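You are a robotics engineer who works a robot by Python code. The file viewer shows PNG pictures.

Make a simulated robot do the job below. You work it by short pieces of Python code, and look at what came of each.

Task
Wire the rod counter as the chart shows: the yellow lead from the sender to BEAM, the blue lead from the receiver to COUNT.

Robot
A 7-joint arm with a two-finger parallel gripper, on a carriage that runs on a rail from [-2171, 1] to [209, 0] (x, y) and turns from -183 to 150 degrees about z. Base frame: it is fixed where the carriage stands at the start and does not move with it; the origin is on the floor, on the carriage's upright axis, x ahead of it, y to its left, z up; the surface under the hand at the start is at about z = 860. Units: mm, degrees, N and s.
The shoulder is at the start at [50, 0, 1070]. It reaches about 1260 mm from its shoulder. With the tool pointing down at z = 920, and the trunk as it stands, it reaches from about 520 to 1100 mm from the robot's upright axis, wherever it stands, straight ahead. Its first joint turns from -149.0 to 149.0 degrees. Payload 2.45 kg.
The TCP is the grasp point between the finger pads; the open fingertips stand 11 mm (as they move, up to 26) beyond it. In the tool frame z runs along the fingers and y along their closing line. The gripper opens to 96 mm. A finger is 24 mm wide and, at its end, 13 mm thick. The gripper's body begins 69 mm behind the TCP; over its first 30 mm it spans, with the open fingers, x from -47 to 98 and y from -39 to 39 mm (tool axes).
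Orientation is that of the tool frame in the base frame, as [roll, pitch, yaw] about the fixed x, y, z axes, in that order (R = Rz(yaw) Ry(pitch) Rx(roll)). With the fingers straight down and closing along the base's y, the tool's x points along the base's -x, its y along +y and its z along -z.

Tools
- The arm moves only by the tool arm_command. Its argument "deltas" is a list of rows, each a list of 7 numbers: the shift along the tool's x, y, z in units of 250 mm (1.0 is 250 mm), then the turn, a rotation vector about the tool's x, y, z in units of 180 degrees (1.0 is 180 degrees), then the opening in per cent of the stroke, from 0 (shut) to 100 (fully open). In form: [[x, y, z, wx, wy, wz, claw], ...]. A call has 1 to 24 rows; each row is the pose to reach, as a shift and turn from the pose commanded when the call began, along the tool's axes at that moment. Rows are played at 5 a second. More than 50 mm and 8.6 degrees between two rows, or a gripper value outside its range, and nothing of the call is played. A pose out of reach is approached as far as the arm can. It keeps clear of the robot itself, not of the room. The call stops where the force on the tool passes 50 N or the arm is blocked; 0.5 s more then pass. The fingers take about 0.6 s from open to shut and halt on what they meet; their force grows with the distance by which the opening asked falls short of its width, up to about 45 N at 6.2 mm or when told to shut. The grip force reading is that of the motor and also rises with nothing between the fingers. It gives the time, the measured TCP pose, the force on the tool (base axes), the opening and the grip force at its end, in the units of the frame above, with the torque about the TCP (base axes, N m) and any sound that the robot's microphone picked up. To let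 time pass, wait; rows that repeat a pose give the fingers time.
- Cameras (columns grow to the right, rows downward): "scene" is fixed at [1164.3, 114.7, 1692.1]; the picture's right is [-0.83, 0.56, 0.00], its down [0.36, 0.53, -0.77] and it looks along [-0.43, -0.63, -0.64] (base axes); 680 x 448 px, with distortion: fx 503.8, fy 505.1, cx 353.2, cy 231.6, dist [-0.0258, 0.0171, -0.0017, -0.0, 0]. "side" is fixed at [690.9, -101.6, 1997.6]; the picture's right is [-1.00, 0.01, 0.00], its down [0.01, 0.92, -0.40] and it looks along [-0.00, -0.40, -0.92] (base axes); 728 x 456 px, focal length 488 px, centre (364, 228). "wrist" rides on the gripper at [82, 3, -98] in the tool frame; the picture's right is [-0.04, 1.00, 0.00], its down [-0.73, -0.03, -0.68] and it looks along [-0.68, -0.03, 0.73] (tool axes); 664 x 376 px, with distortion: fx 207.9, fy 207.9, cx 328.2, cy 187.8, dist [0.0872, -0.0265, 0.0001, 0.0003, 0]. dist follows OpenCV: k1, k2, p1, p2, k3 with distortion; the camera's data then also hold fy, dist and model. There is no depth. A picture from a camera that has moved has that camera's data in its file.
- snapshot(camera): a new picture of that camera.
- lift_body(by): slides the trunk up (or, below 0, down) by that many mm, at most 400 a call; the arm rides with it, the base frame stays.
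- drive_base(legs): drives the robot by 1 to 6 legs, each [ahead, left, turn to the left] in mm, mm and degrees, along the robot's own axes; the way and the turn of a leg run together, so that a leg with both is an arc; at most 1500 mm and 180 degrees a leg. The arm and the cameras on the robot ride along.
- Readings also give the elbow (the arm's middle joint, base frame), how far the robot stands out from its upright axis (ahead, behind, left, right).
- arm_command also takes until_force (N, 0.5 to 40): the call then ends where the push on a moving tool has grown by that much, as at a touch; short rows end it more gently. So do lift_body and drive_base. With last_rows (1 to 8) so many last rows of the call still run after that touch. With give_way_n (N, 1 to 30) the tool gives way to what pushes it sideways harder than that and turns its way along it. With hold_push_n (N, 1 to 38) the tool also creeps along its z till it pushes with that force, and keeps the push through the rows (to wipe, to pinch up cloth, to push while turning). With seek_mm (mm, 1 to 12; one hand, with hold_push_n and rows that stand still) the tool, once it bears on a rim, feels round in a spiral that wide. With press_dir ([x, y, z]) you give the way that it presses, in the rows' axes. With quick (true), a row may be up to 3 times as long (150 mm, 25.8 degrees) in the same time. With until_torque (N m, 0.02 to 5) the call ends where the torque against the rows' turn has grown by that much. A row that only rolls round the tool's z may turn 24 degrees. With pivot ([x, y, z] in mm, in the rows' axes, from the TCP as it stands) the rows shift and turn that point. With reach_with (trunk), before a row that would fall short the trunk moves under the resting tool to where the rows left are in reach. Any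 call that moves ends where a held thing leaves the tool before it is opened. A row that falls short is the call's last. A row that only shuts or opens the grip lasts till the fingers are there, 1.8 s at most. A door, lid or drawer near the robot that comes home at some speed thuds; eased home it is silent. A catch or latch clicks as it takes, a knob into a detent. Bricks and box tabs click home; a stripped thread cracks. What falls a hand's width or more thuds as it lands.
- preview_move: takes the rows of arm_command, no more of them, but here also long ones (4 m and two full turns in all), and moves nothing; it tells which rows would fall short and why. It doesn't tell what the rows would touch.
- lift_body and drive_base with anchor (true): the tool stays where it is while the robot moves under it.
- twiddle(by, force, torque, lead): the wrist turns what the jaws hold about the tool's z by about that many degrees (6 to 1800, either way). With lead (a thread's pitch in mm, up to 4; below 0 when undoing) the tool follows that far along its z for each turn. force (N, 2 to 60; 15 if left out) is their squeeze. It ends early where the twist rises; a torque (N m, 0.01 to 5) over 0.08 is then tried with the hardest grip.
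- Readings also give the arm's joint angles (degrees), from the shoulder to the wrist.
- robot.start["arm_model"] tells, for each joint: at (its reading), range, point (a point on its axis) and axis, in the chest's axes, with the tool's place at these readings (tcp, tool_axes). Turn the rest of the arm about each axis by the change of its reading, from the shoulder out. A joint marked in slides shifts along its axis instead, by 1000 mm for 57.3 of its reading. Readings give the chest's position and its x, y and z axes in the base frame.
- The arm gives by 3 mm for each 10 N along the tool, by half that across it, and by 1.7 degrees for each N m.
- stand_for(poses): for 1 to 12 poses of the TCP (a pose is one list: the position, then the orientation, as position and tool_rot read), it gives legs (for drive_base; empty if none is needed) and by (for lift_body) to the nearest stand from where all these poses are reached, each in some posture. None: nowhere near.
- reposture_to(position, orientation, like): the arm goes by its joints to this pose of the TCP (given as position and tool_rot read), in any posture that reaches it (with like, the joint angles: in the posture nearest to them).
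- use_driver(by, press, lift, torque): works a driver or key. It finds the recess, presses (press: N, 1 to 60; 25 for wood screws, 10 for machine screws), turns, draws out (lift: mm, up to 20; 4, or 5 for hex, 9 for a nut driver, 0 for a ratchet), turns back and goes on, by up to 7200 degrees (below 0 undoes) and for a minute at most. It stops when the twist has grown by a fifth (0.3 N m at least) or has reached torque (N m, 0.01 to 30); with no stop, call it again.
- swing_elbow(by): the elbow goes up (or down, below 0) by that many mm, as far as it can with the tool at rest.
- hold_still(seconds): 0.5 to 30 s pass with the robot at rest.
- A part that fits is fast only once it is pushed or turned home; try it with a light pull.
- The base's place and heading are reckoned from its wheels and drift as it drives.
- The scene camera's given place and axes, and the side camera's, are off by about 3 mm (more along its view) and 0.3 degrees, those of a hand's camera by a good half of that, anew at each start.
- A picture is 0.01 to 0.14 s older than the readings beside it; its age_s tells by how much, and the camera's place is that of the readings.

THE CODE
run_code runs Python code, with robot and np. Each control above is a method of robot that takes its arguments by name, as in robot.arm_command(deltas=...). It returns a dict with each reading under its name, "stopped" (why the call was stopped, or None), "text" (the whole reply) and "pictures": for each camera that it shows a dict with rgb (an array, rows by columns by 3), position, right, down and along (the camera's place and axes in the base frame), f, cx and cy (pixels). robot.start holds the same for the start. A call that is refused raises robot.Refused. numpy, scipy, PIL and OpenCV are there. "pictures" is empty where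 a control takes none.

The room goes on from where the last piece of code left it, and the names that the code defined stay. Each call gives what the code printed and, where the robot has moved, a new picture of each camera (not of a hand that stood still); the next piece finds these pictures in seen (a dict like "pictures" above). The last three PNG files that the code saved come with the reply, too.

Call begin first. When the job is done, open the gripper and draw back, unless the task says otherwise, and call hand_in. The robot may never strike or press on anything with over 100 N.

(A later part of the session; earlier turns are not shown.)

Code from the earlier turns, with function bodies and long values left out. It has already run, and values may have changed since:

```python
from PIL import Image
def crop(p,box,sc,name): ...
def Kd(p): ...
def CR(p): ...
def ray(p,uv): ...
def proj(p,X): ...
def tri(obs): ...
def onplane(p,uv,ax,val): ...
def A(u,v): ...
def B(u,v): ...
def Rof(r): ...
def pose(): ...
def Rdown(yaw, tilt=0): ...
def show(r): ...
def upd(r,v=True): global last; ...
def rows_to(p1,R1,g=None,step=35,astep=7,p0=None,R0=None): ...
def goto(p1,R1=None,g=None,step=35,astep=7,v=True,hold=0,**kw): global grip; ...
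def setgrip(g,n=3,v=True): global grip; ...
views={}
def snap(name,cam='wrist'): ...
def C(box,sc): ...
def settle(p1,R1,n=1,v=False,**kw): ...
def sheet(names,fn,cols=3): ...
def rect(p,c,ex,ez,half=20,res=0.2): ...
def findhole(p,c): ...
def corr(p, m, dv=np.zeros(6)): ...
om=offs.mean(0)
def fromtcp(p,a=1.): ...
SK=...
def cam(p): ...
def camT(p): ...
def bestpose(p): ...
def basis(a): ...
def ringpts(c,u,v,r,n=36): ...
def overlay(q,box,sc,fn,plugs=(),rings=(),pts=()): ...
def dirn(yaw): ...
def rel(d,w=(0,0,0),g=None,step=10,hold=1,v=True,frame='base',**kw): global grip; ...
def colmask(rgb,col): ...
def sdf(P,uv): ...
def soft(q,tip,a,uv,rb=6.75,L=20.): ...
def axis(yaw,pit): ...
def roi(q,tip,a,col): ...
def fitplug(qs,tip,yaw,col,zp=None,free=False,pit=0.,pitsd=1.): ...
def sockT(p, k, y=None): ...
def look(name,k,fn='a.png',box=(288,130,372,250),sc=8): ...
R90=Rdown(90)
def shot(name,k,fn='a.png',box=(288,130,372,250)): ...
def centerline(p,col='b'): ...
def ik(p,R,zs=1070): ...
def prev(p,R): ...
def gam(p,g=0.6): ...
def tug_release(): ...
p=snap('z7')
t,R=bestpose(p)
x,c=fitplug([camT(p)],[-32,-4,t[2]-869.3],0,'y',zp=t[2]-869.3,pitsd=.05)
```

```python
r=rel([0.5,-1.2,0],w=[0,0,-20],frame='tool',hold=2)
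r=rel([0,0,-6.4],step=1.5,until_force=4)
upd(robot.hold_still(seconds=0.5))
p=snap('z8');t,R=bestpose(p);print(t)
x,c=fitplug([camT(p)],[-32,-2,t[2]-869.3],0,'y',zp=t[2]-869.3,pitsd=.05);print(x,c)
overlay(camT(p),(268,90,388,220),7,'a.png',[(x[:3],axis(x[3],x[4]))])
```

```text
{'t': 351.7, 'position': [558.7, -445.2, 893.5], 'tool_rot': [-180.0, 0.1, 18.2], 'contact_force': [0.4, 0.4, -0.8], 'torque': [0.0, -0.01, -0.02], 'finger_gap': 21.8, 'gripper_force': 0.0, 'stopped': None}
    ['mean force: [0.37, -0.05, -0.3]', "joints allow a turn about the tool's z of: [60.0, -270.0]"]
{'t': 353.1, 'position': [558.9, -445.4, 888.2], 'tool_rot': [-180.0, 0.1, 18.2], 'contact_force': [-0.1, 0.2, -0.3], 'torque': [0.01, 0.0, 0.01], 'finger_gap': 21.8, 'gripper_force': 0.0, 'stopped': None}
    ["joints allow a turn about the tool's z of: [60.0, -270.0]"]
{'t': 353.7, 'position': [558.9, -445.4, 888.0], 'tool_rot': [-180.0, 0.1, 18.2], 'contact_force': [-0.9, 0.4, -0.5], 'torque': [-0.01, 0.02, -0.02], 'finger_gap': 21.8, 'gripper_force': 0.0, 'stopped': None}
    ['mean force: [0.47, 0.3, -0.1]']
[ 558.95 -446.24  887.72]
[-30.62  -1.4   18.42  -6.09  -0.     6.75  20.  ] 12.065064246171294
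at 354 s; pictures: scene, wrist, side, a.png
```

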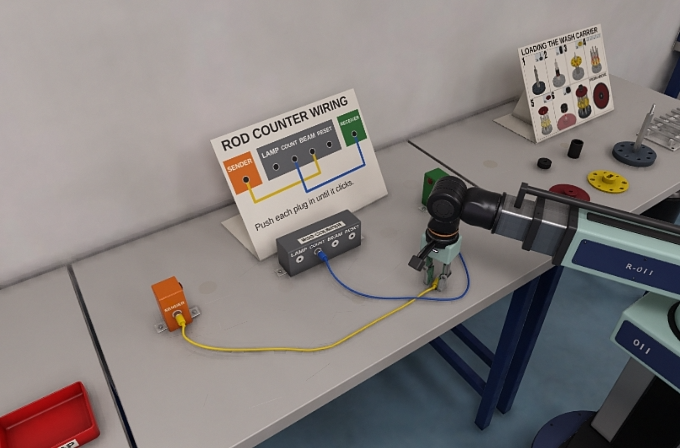

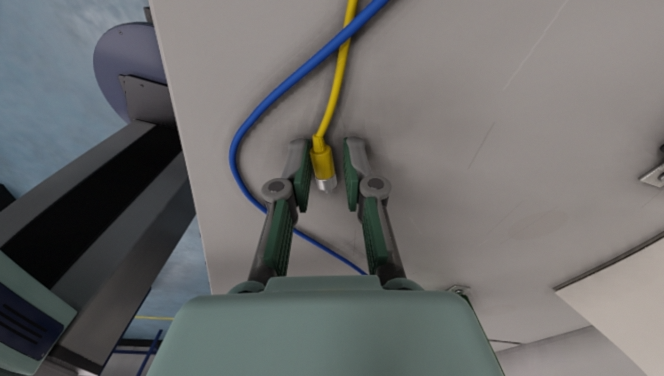

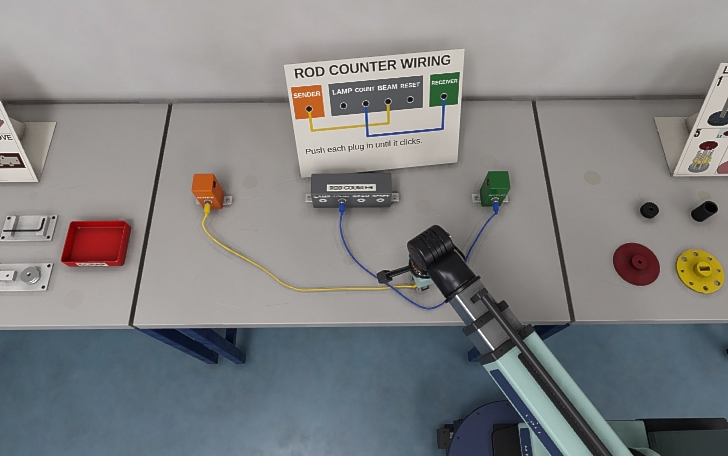

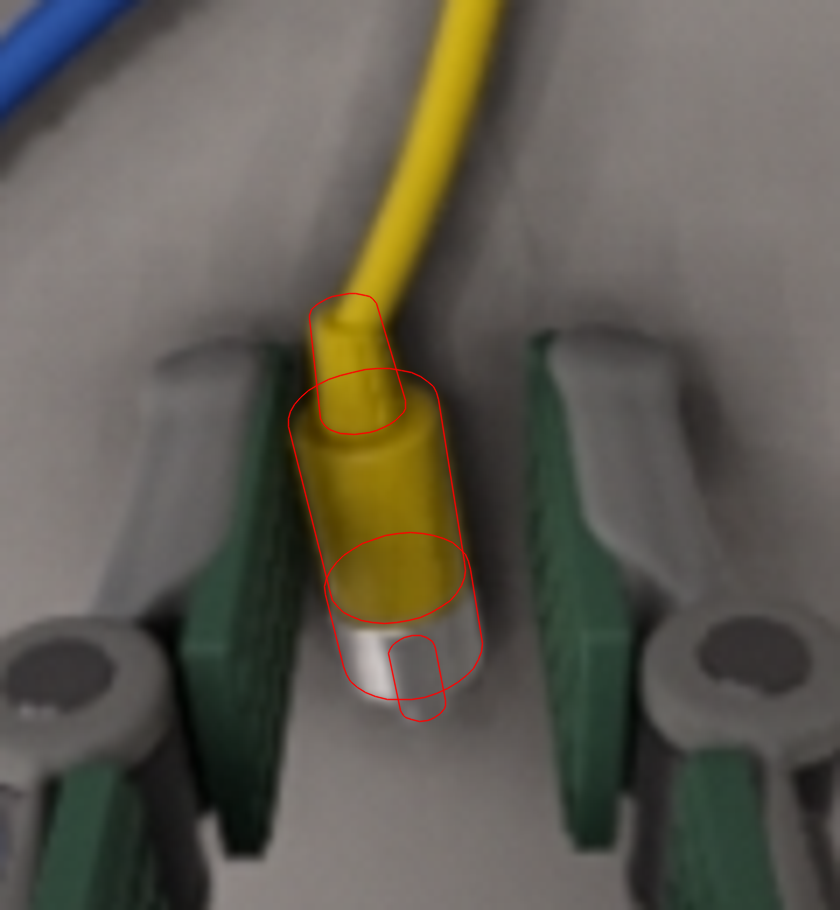

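```python
r=rel([0.8,0,0.5],w=[0,0,-5],frame='tool',hold=2,v=False)
upd(robot.arm_command(deltas=[[0,0,0,0,0,0,g] for g in (18.,14.,8.,0.,0.)]));grip=0.
upd(robot.hold_still(seconds=0.5),False)
p=snap('z9');t,R=bestpose(p);print(t);zg=t[2]
rel([0,0,14],step=5,hold=0)
r=goto([610,-545,908],Rdown(65),step=6,astep=3,until_force=5)
upd(robot.hold_still(seconds=0.5),False)
p=snap('z10')
TIP=np.array([-31.7,-1.3,17.3])
Image.fromarray(np.hstack([overlay(camT(views[n]),(288,110,368,210),6,None,[(TIP,[1,0,0])]) for n in('z9','z10','e1')])).save('a.png')
```

```text
{'t': 356.0, 'position': [560.0, -446.9, 886.1], 'tool_rot': [179.9, 0.0, 23.1], 'contact_force': [0.7, -0.3, 0.0], 'torque': [-0.01, -0.01, -0.02], 'finger_gap': 13.8, 'gripper_force': 40.2, 'stopped': None}
    ['mean force: [-0.05, 0.05, -0.1]', "joints allow a turn about the tool's z of: [70.0, -270.0]"]
[ 560.14 -446.82  886.08]
{'t': 357.7, 'position': [559.0, -445.0, 899.2], 'tool_rot': [179.9, 0.0, 23.1], 'contact_force': [0.1, 0.4, -0.7], 'torque': [0.03, 0.0, 0.01], 'finger_gap': 13.8, 'gripper_force': 40.8, 'stopped': None}
    ["joints allow a turn about the tool's z of: [70.0, -270.0]"]
{'t': 362.8, 'position': [610.3, -545.0, 909.4], 'tool_rot': [-179.8, -0.2, 65.1], 'contact_force': [0.3, -0.6, -0.4], 'torque': [0.0, 0.01, -0.02], 'finger_gap': 13.8, 'gripper_force': 40.5, 'stopped': None}
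    ["joints allow a turn about the tool's z of: [110.0, -230.0]"]
at 363 s; pictures: scene, wrist, side, a.png
```

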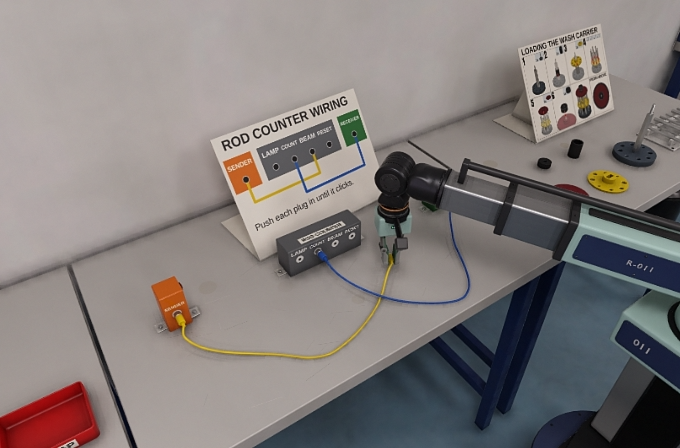

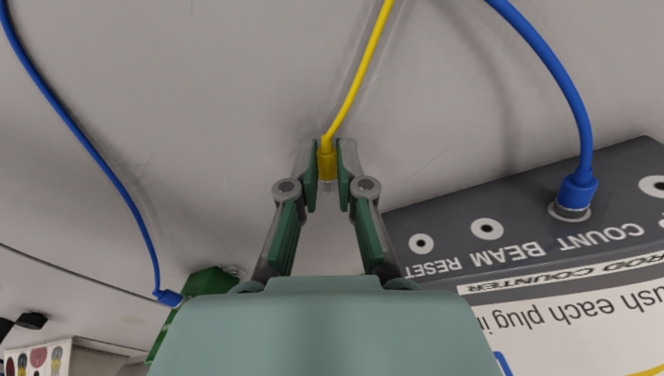

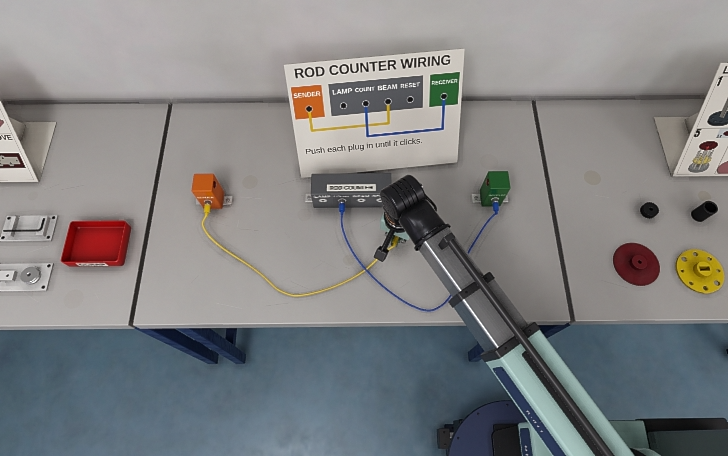

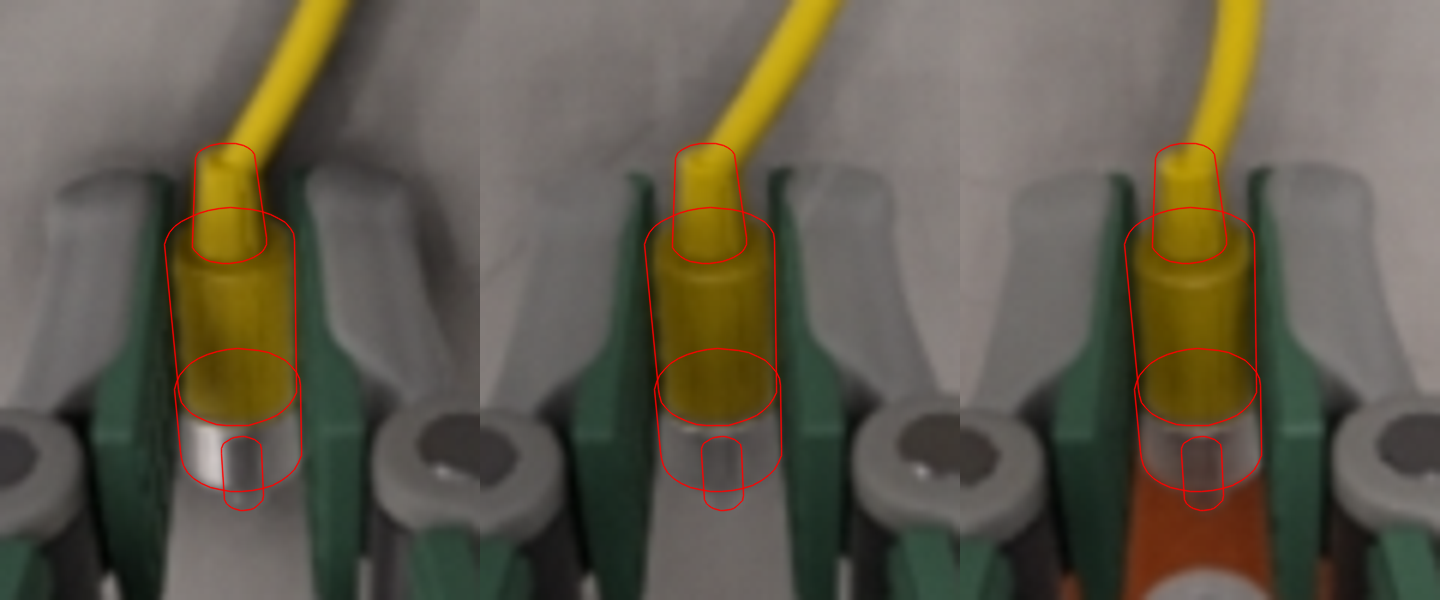

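```python
TIP=np.array([-31.5,-1.3,17.2])
r=goto(SK['beam']-R90@TIP+[0,21,0],R90,step=6,astep=3,until_force=5,hold=2)
d=look('m1','beam')
```

```text
{'t': 368.1, 'position': [694.8, -599.6, 924.3], 'tool_rot': [179.8, 0.2, 89.8], 'contact_force': [-0.4, 0.4, -0.2], 'torque': [-0.01, -0.01, 0.02], 'finger_gap': 13.8, 'gripper_force': 41.0, 'stopped': None}
    ['mean force: [0.17, 0.01, -0.17]', "joints allow a turn about the tool's z of: [130.0, -200.0]"]
tcp [ 694.27 -599.58  923.86] rot [179.8, 0.2, 89.7] tip [ 692.84 -631.11  906.73] hole seen [ 693.26 -651.    907.03] hole-tip [  0.43 -19.89   0.31] model-tip [  0.46 -19.89  -0.93]
at 369 s; pictures: scene, wrist, side, a.png
```

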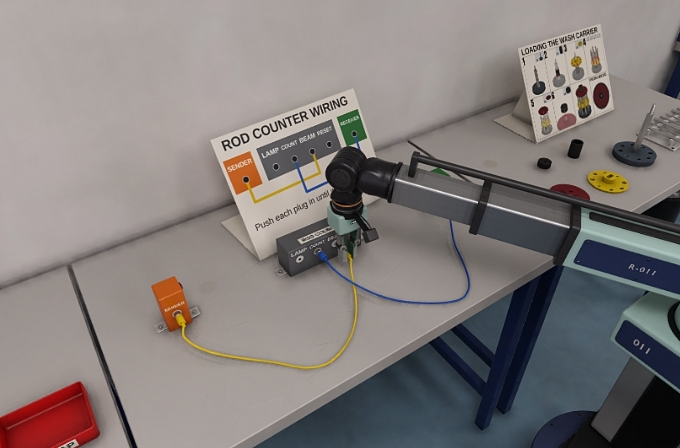

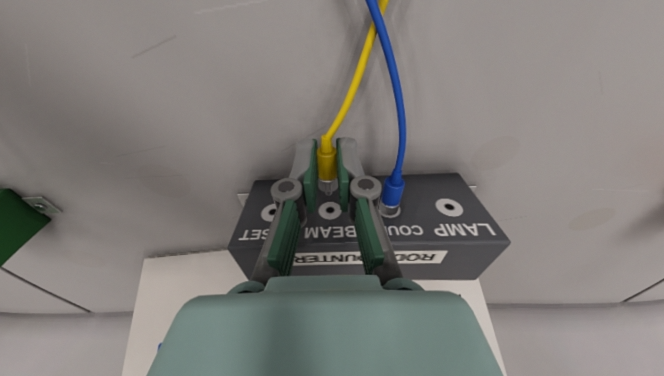

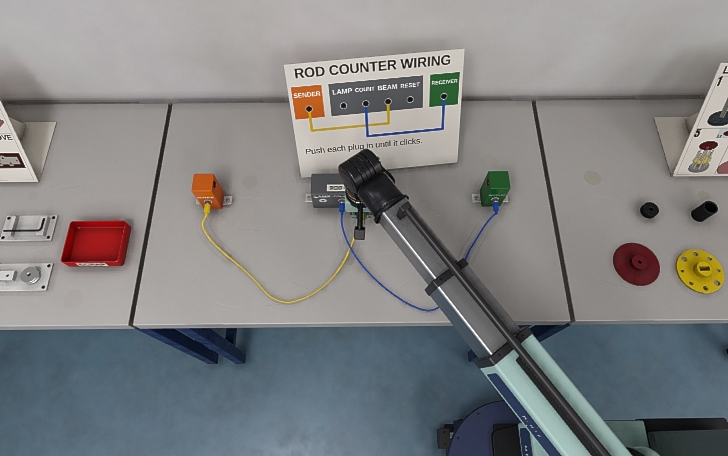

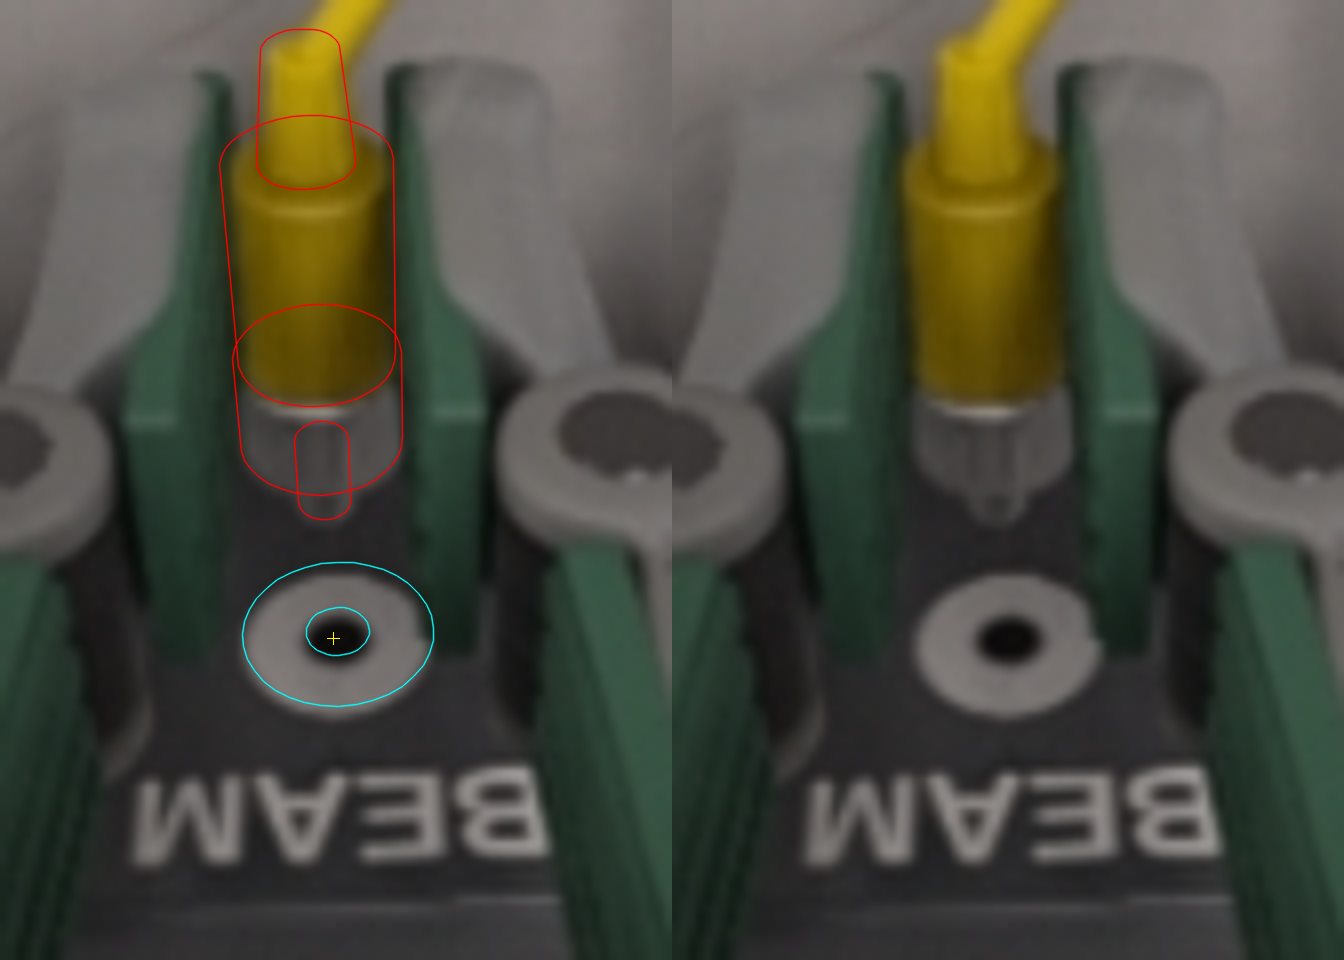

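```python
rel([0.3,-12,-0.4],step=5)
d=look('m2','beam','b.png')
r=rel([0,-15,0],step=0.9,hold=0,until_force=6)
upd(robot.hold_still(seconds=0.5))
shot('m3','beam')
```

```text
{'t': 369.7, 'position': [695.1, -610.2, 924.3], 'tool_rot': [179.8, 0.2, 89.7], 'contact_force': [0.0, 0.1, 0.4], 'torque': [0.04, 0.0, 0.0], 'finger_gap': 13.8, 'gripper_force': 39.8, 'stopped': None}
    ["joints allow a turn about the tool's z of: [130.0, -200.0]"]
tcp [ 695.34 -610.55  924.31] rot [179.8, 0.2, 89.7] tip [ 693.94 -642.11  907.22] hole seen [ 693.78 -651.    906.73] hole-tip [-0.16 -8.89 -0.5 ] model-tip [-0.64 -8.89 -1.42]
{'t': 374.1, 'position': [694.3, -620.5, 924.0], 'tool_rot': [179.8, 0.2, 89.8], 'contact_force': [-0.5, 1.3, -0.3], 'torque': [0.05, 0.0, 0.0], 'finger_gap': 13.8, 'gripper_force': 40.7, 'stopped': "stopped in row 17: the force on the tool changed by as much as was asked; the commanded pose now lies on the row's line, as far along as the tool got"}
    ["joints allow a turn about the tool's z of: [130.0, -200.0]", "stopped in row 17: the force on the tool changed by as much as was asked; the commanded pose now lies on the row's line, as far along as the tool got"]
{'t': 374.6, 'position': [694.3, -620.5, 924.0], 'tool_rot': [179.8, 0.1, 89.7], 'contact_force': [0.6, -0.1, -1.7], 'torque': [0.03, 0.01, 0.03], 'finger_gap': 13.8, 'gripper_force': 40.4, 'stopped': None}
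    ['mean force: [-0.18, 0.25, -1.13]']
tcp [ 694.65 -620.41  923.48] tip [ 693.22 -651.94  906.35] tip-sock [-0.08 -0.94  0.55]
at 375 s; pictures: scene, wrist, side, b.png, a.png
```

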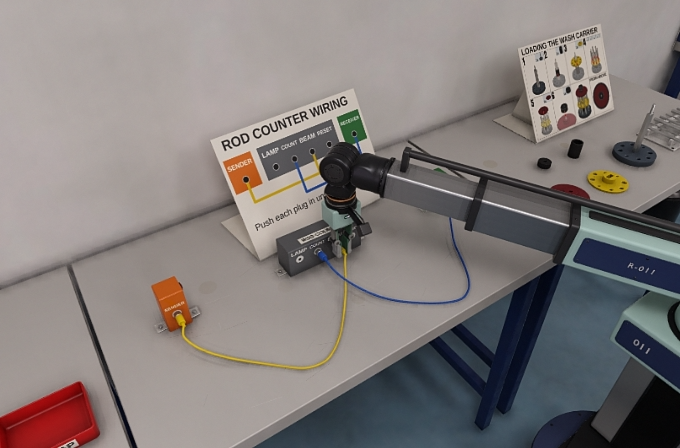

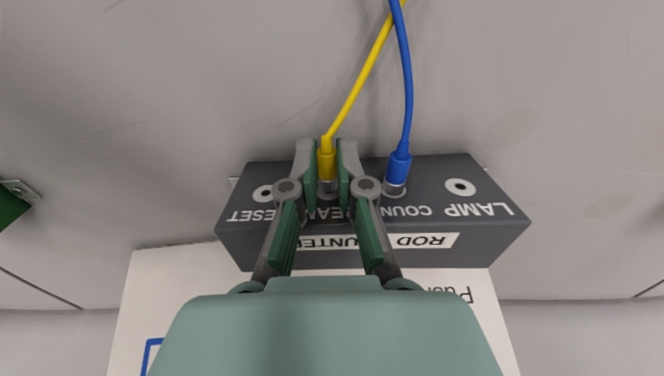

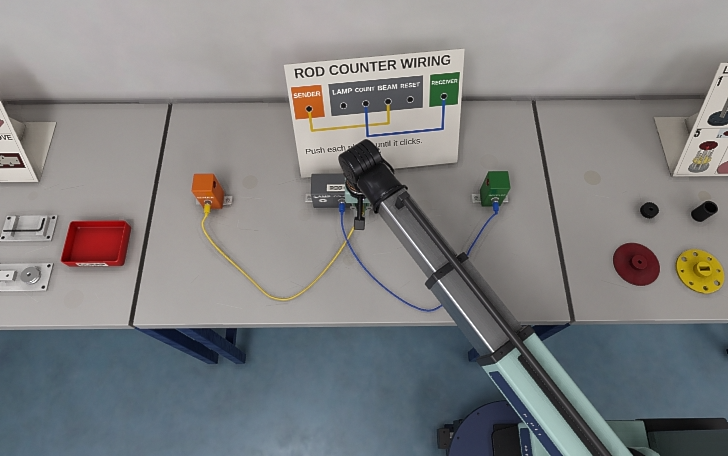

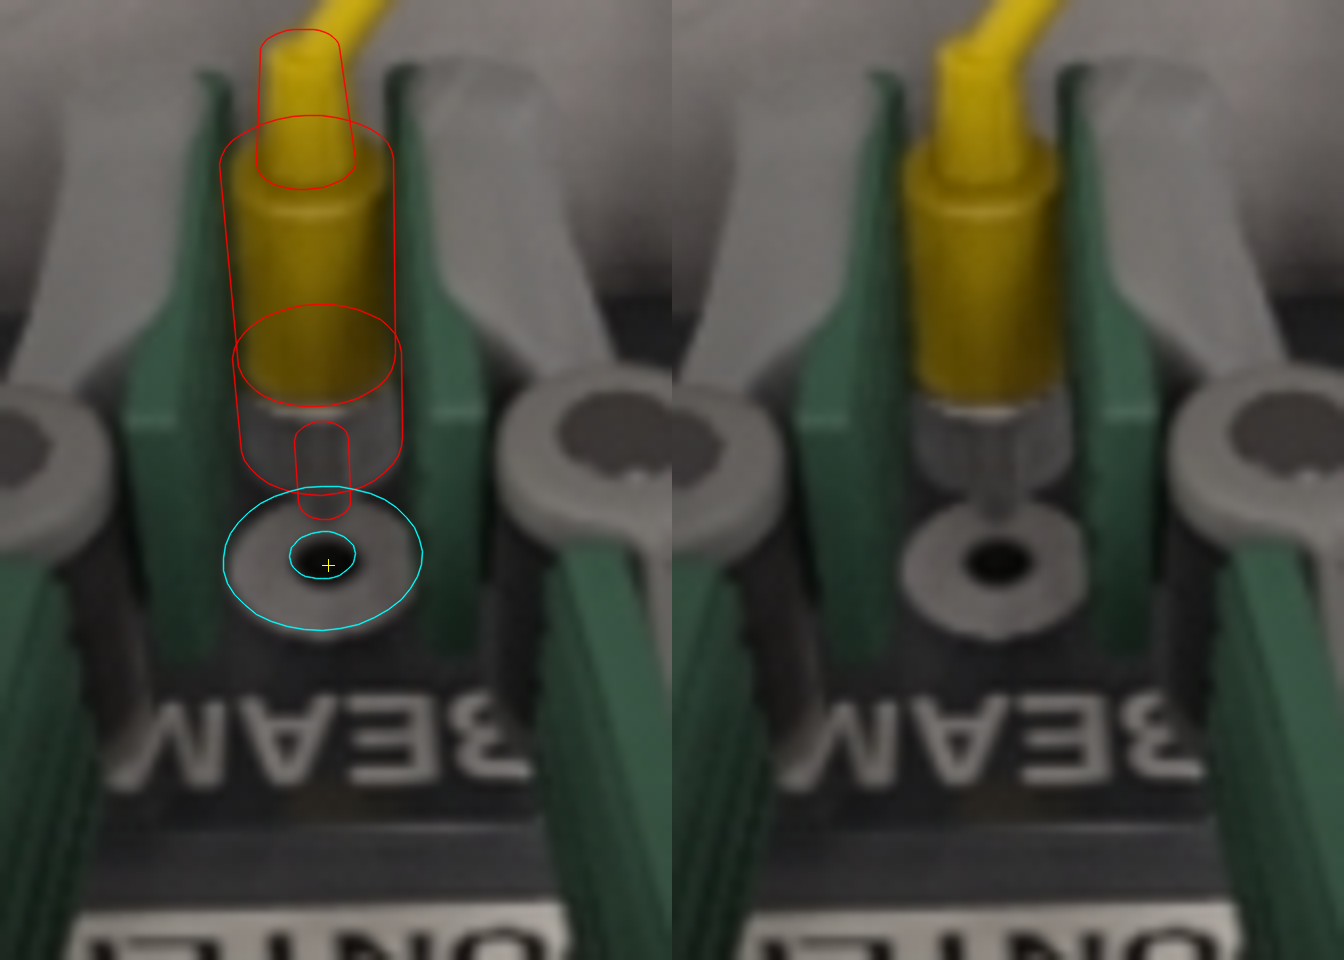

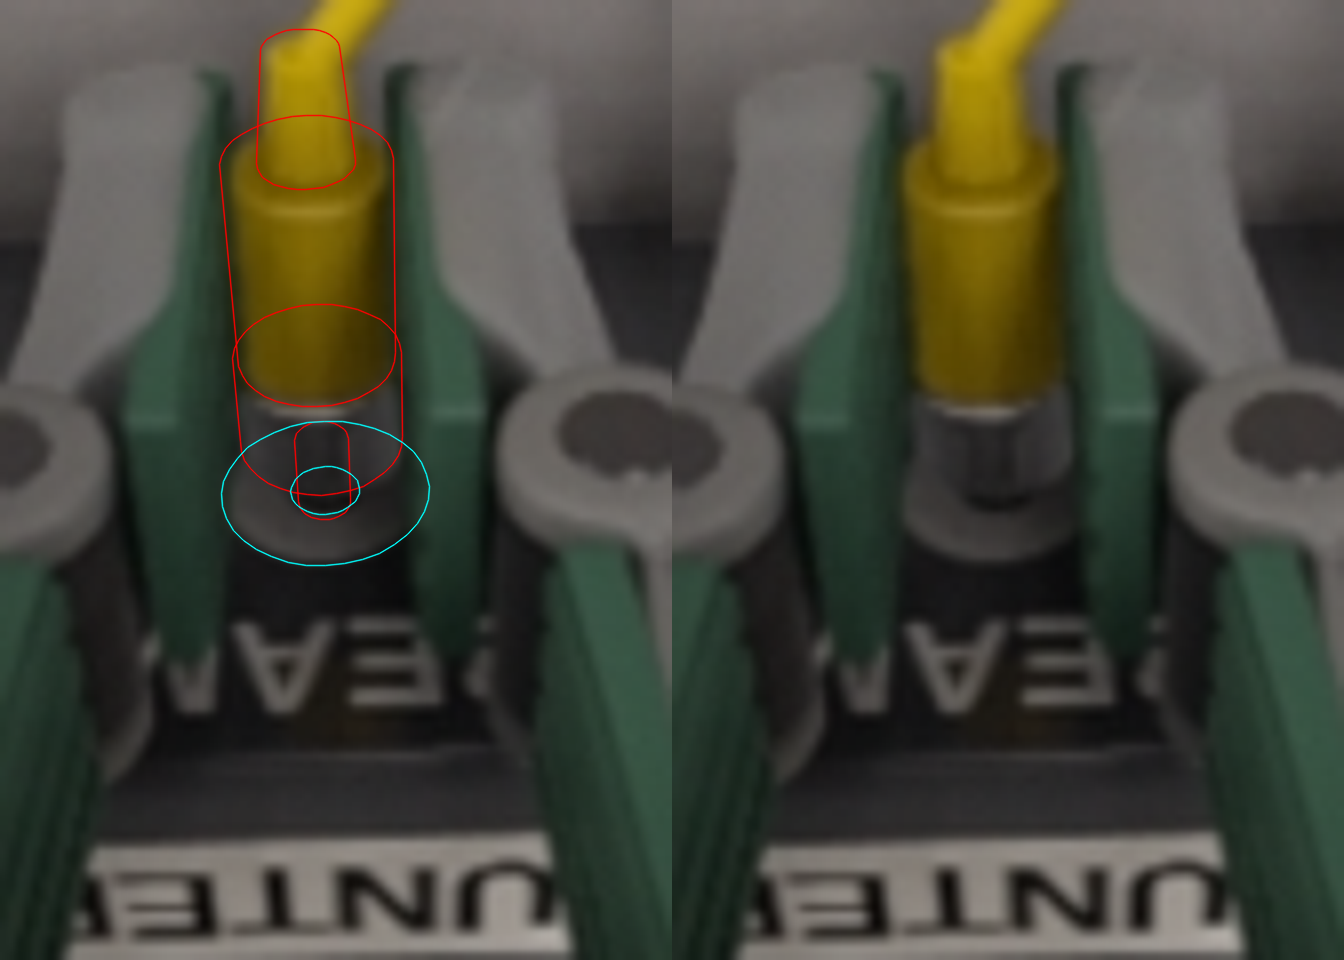

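```python
r=rel([0,-12,-0.3],step=0.6,hold=0,until_force=20)
shot('m4','beam')
if 'snap' in r['text']:
    ok=tug_release()
```

```text
{'t': 379.0, 'position': [694.1, -627.6, 922.9], 'tool_rot': [180.0, -0.7, 89.8], 'contact_force': [-3.3, 14.6, -1.3], 'torque': [0.28, 0.06, -0.06], 'finger_gap': 13.8, 'gripper_force': 40.3, 'stopped': None}
    ["joints allow a turn about the tool's z of: [130.0, -200.0]", 'heard: snap']
tcp [ 694.34 -627.3   923.44] tip [ 692.89 -658.59  905.88] tip-sock [-0.41 -7.59  0.08]
[694.1, -627.6, 922.9] [-1.14, 11.93, -0.72] None
[694.1, -627.5, 922.8] [-1.88, 9.46, -0.89] None
[694.1, -627.5, 922.8] [-1.42, 6.15, -1.09] None
[694.1, -627.4, 922.7] [-1.19, 4.04, -0.84] None
[694.0, -627.3, 922.6] [-0.68, 1.84, -0.46] None
[694.1, -627.2, 922.5] [-0.98, -0.38, -0.17] None
[694.0, -627.1, 922.4] [-1.42, -4.0, -1.16] None
{'t': 386.4, 'position': [694.0, -627.1, 922.4], 'tool_rot': [179.9, 0.1, 89.8], 'contact_force': [-1.0, -0.5, -1.6], 'torque': [0.05, 0.06, -0.08], 'finger_gap': 13.8, 'gripper_force': 40.9, 'stopped': None}
    ['mean force: [-1.91, -1.49, -2.13]', "joints allow a turn about the tool's z of: [130.0, -200.0]"]
{'t': 387.8, 'position': [694.7, -627.1, 923.8], 'tool_rot': [179.9, 0.1, 89.8], 'contact_force': [0.1, -0.7, -0.4], 'torque': [-0.02, 0.02, 0.01], 'finger_gap': 33.1, 'gripper_force': 0.1, 'stopped': None}
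    ['mean force: [-0.35, 0.03, -0.61]', "joints allow a turn about the tool's z of: [130.0, -200.0]"]
{'t': 389.5, 'position': [694.2, -622.2, 974.1], 'tool_rot': [179.9, 0.1, 89.8], 'contact_force': [-0.3, 0.3, 0.2], 'torque': [0.01, 0.0, -0.04], 'finger_gap': 33.1, 'gripper_force': 0.1, 'stopped': None}
    ["joints allow a turn about the tool's z of: [130.0, -200.0]"]
at 390 s; pictures: scene, wrist, side, a.png
```

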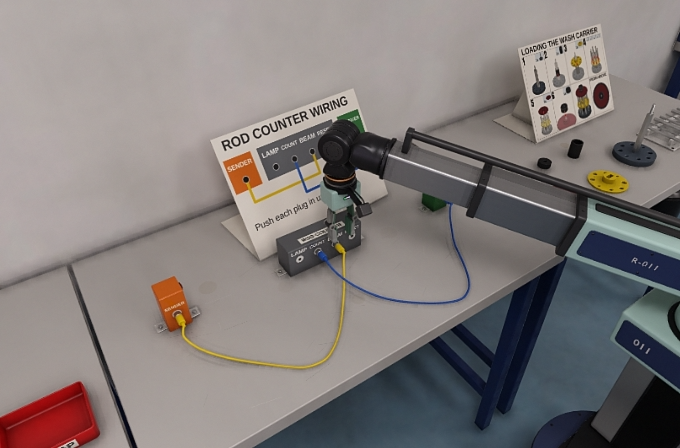

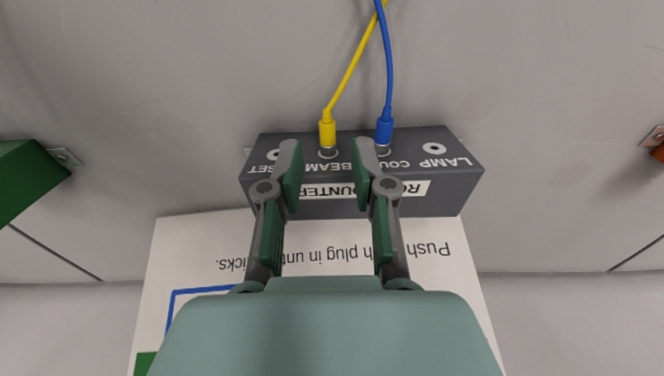

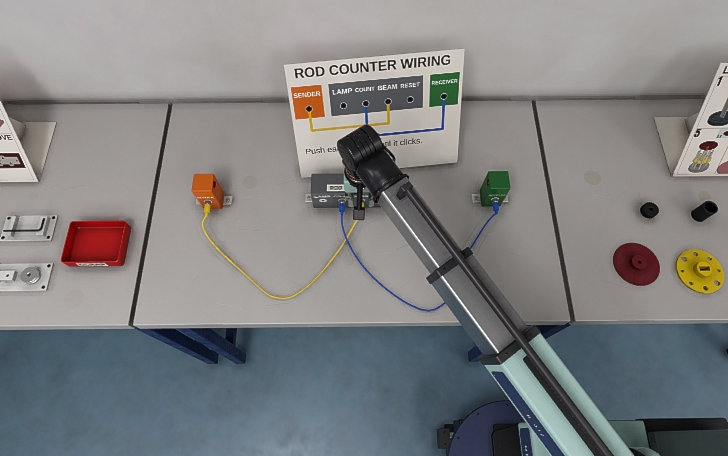

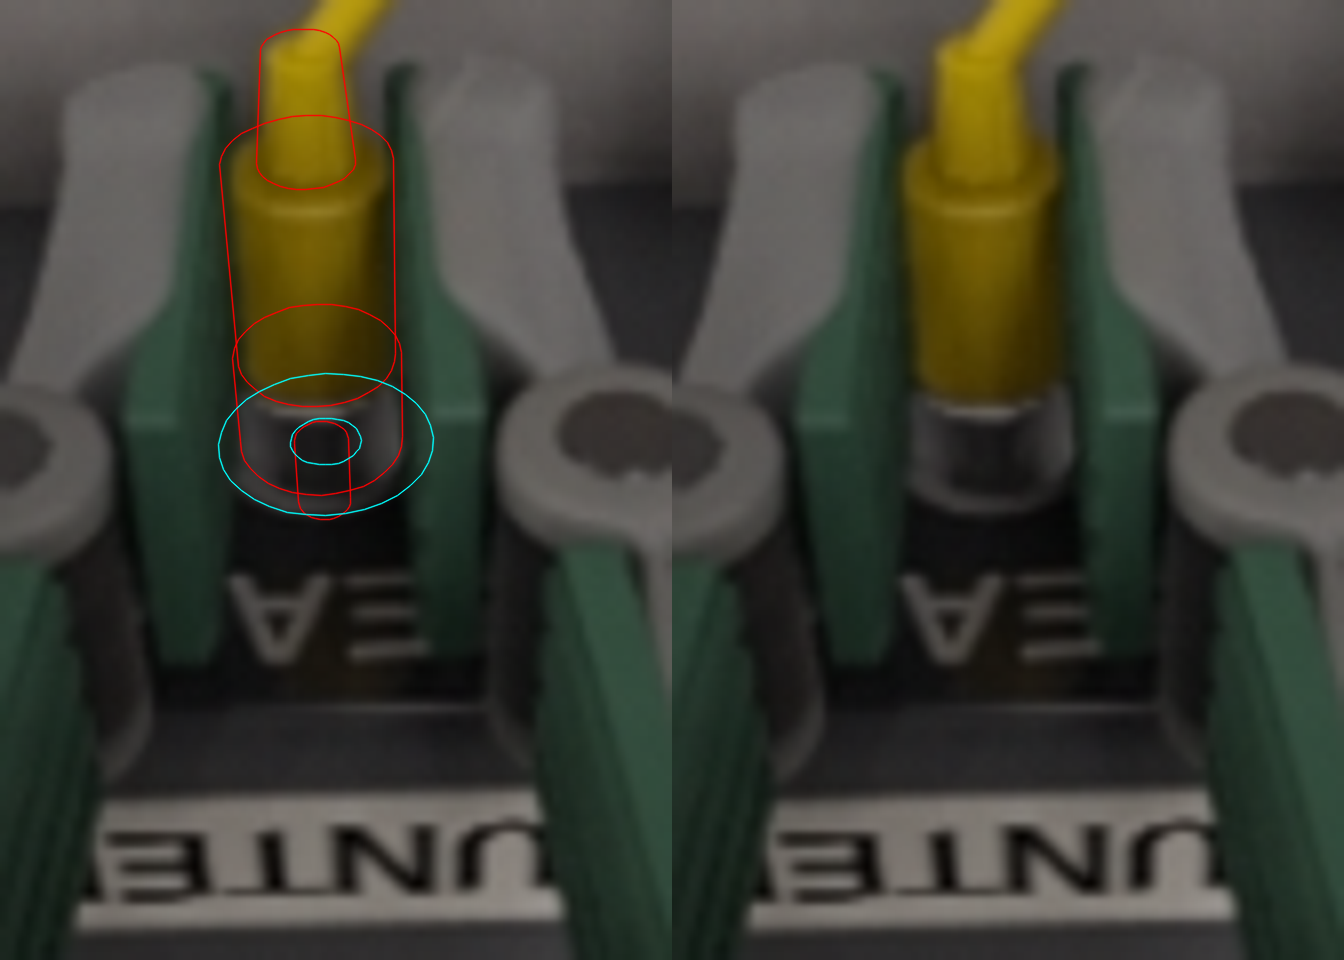

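```python
tl=[]
for n,q,kk in [('v1',[1077,-590,965],['sender']),('v2',[717,-600,965],['beam','count']),('v3',[357,-590,965],['recv'])]:
    goto(np.array(q)+[0,10,20],R90,g=100,v=False);settle(q,R90,n=0);upd(robot.hold_still(seconds=0.5),False)
    p=snap(n);qq=cam(p)
    for k in kk:
        col='y' if k in('sender','beam') else 'b'
        c=proj(qq,SK[k]+[0,18,0]);box=(int(c[0])-28,int(c[1])-40,int(c[0])+28,int(c[1])+45)
        tl.append(np.vstack([overlay(qq,box,7,None),overlay(qq,box,7,None,[(SK[k]+[0,-8,0],[0,1,0])],[(SK[k],[0,1,0])])]))
Image.fromarray(np.hstack(tl)).save('a.png')
goto([330,-560,1090],Rdown(100),v=False)
r=upd(robot.hold_still(seconds=5))
b=robot.snapshot(camera='side')['pictures']['side'];crop(b,(170,40,560,350),3.5,'b.png')
```

```text
{'t': 408.4, 'position': [330.6, -560.8, 1090.0], 'tool_rot': [-179.6, -0.2, 99.6], 'contact_force': [0.4, -0.7, 0.4], 'torque': [-0.02, 0.04, 0.01], 'finger_gap': 96.2, 'gripper_force': 0.0, 'stopped': None}
    ['mean force: [0.1, 0.11, 0.03]']
at 408 s; pictures: scene, wrist, side, a.png, b.png
```

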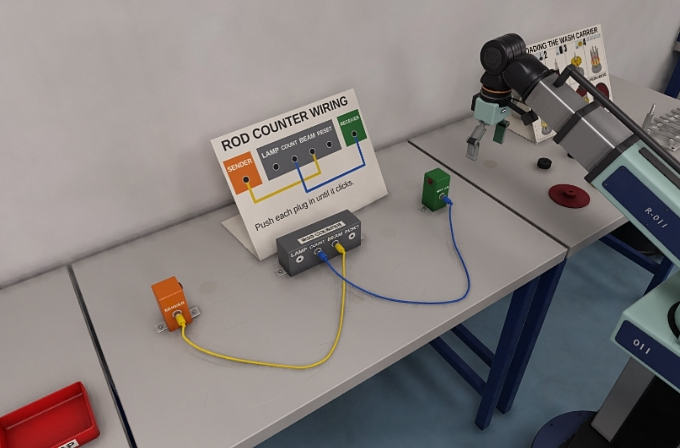

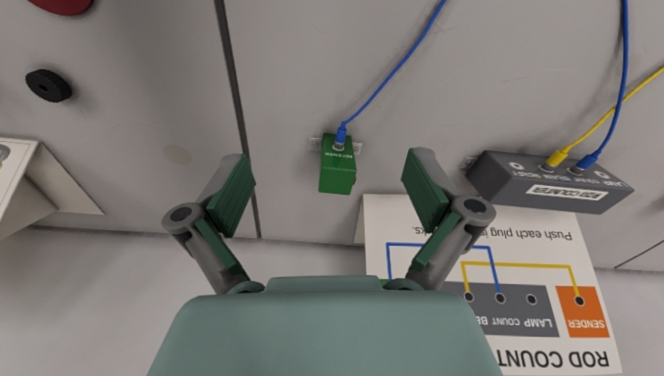

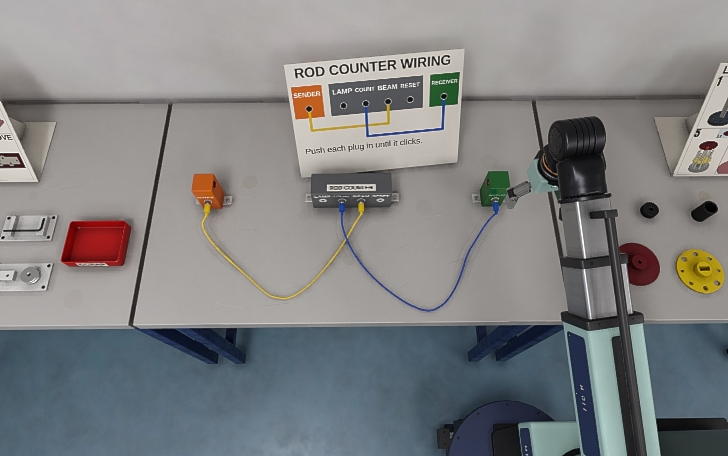

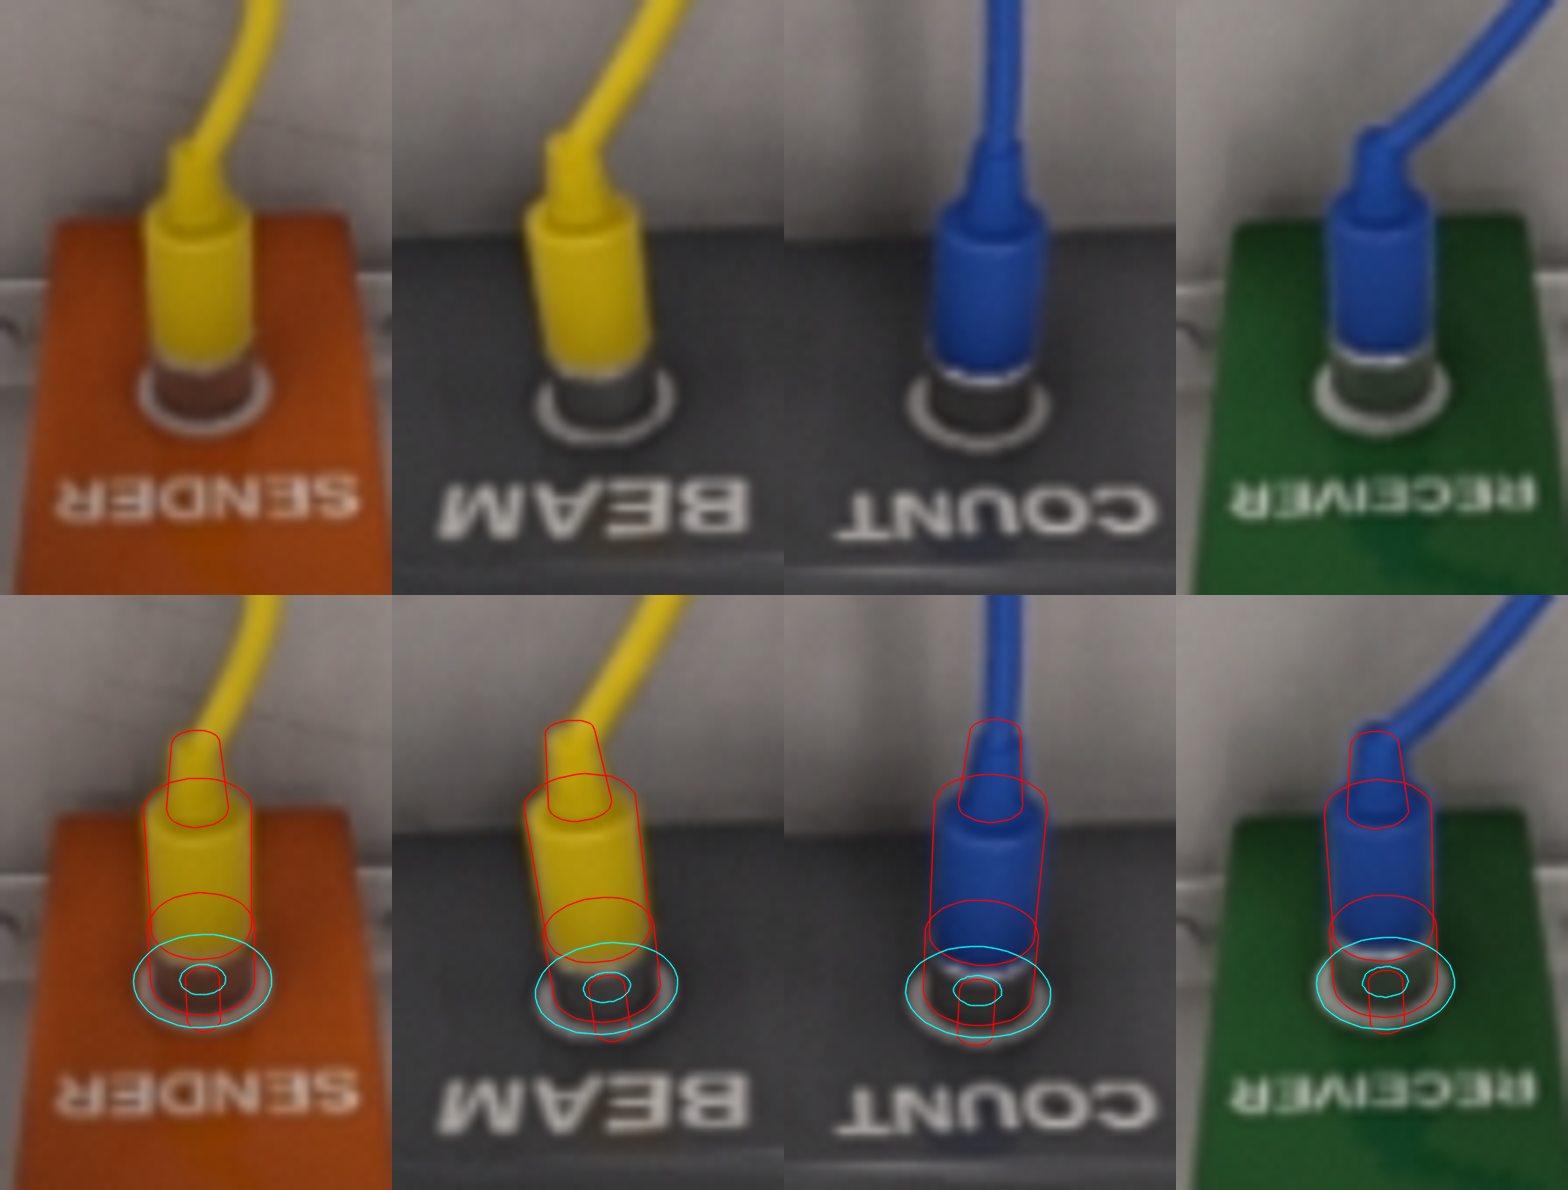

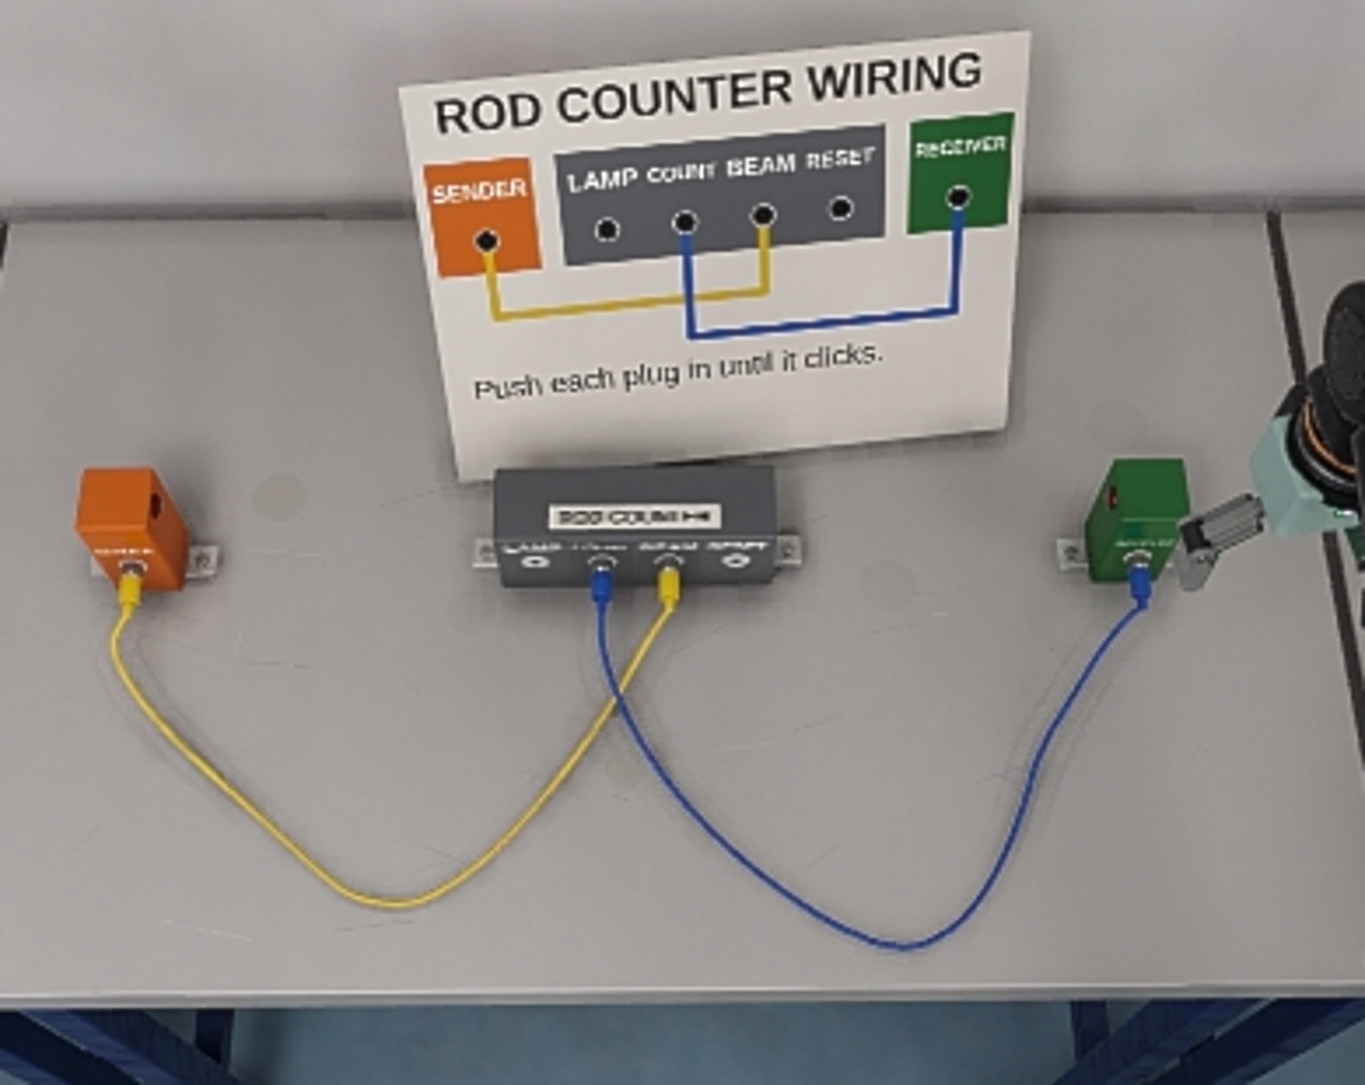

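```python
tl=[]
for n,k in [('r6','recv'),('v3','recv'),('v1','sender'),('k5','count')]:
    qq=cam(views[n]);c=proj(qq,SK[k]+[0,18,0]);box=(int(c[0])-22,int(c[1])-36,int(c[0])+22,int(c[1])+40)
    tl.append(overlay(qq,box,10,None));print(n,qq['position']-SK[k],box)
Image.fromarray(np.hstack(tl)).save('a.png')
# top-down views of receiver and COUNT plugs
tl=[]
for n,k in [('w1','recv'),('w2','count')]:
    Rv=Rdown(90,-25);q=SK[k]+[0,10,135]-Rv@om
    goto(q+[0,0,15],Rv,v=False);r=settle(q,Rv,n=0);print(r['position'],r['stopped']);upd(robot.hold_still(seconds=0.5),False)
    qq=cam(snap(n));c=proj(qq,SK[k]+[0,18,0]);box=(int(c[0])-40,int(c[1])-55,int(c[0])+40,int(c[1])+50)
    tl.append(overlay(qq,box,9,None))
Image.fromarray(np.hstack(tl)).save('b.png')
```

```text
r6 [  3.44 140.   156.77] (306, 133, 350, 209)
v3 [  3.23 140.12 157.41] (307, 133, 351, 209)
v1 [  1.62 141.24 155.99] (309, 134, 353, 210)
k5 [  1.62 146.35 164.78] (308, 133, 352, 209)
[348.0, -640.4, 970.8] None
[382.0, -645.5, 963.6] stopped in row 3: the force on the tool passed its limit at 61 N (the readings are from after the stop); the commanded pose is now the measured one
at 414 s; hardest force stop 61 N; pictures: scene, wrist, side, a.png, b.png
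```

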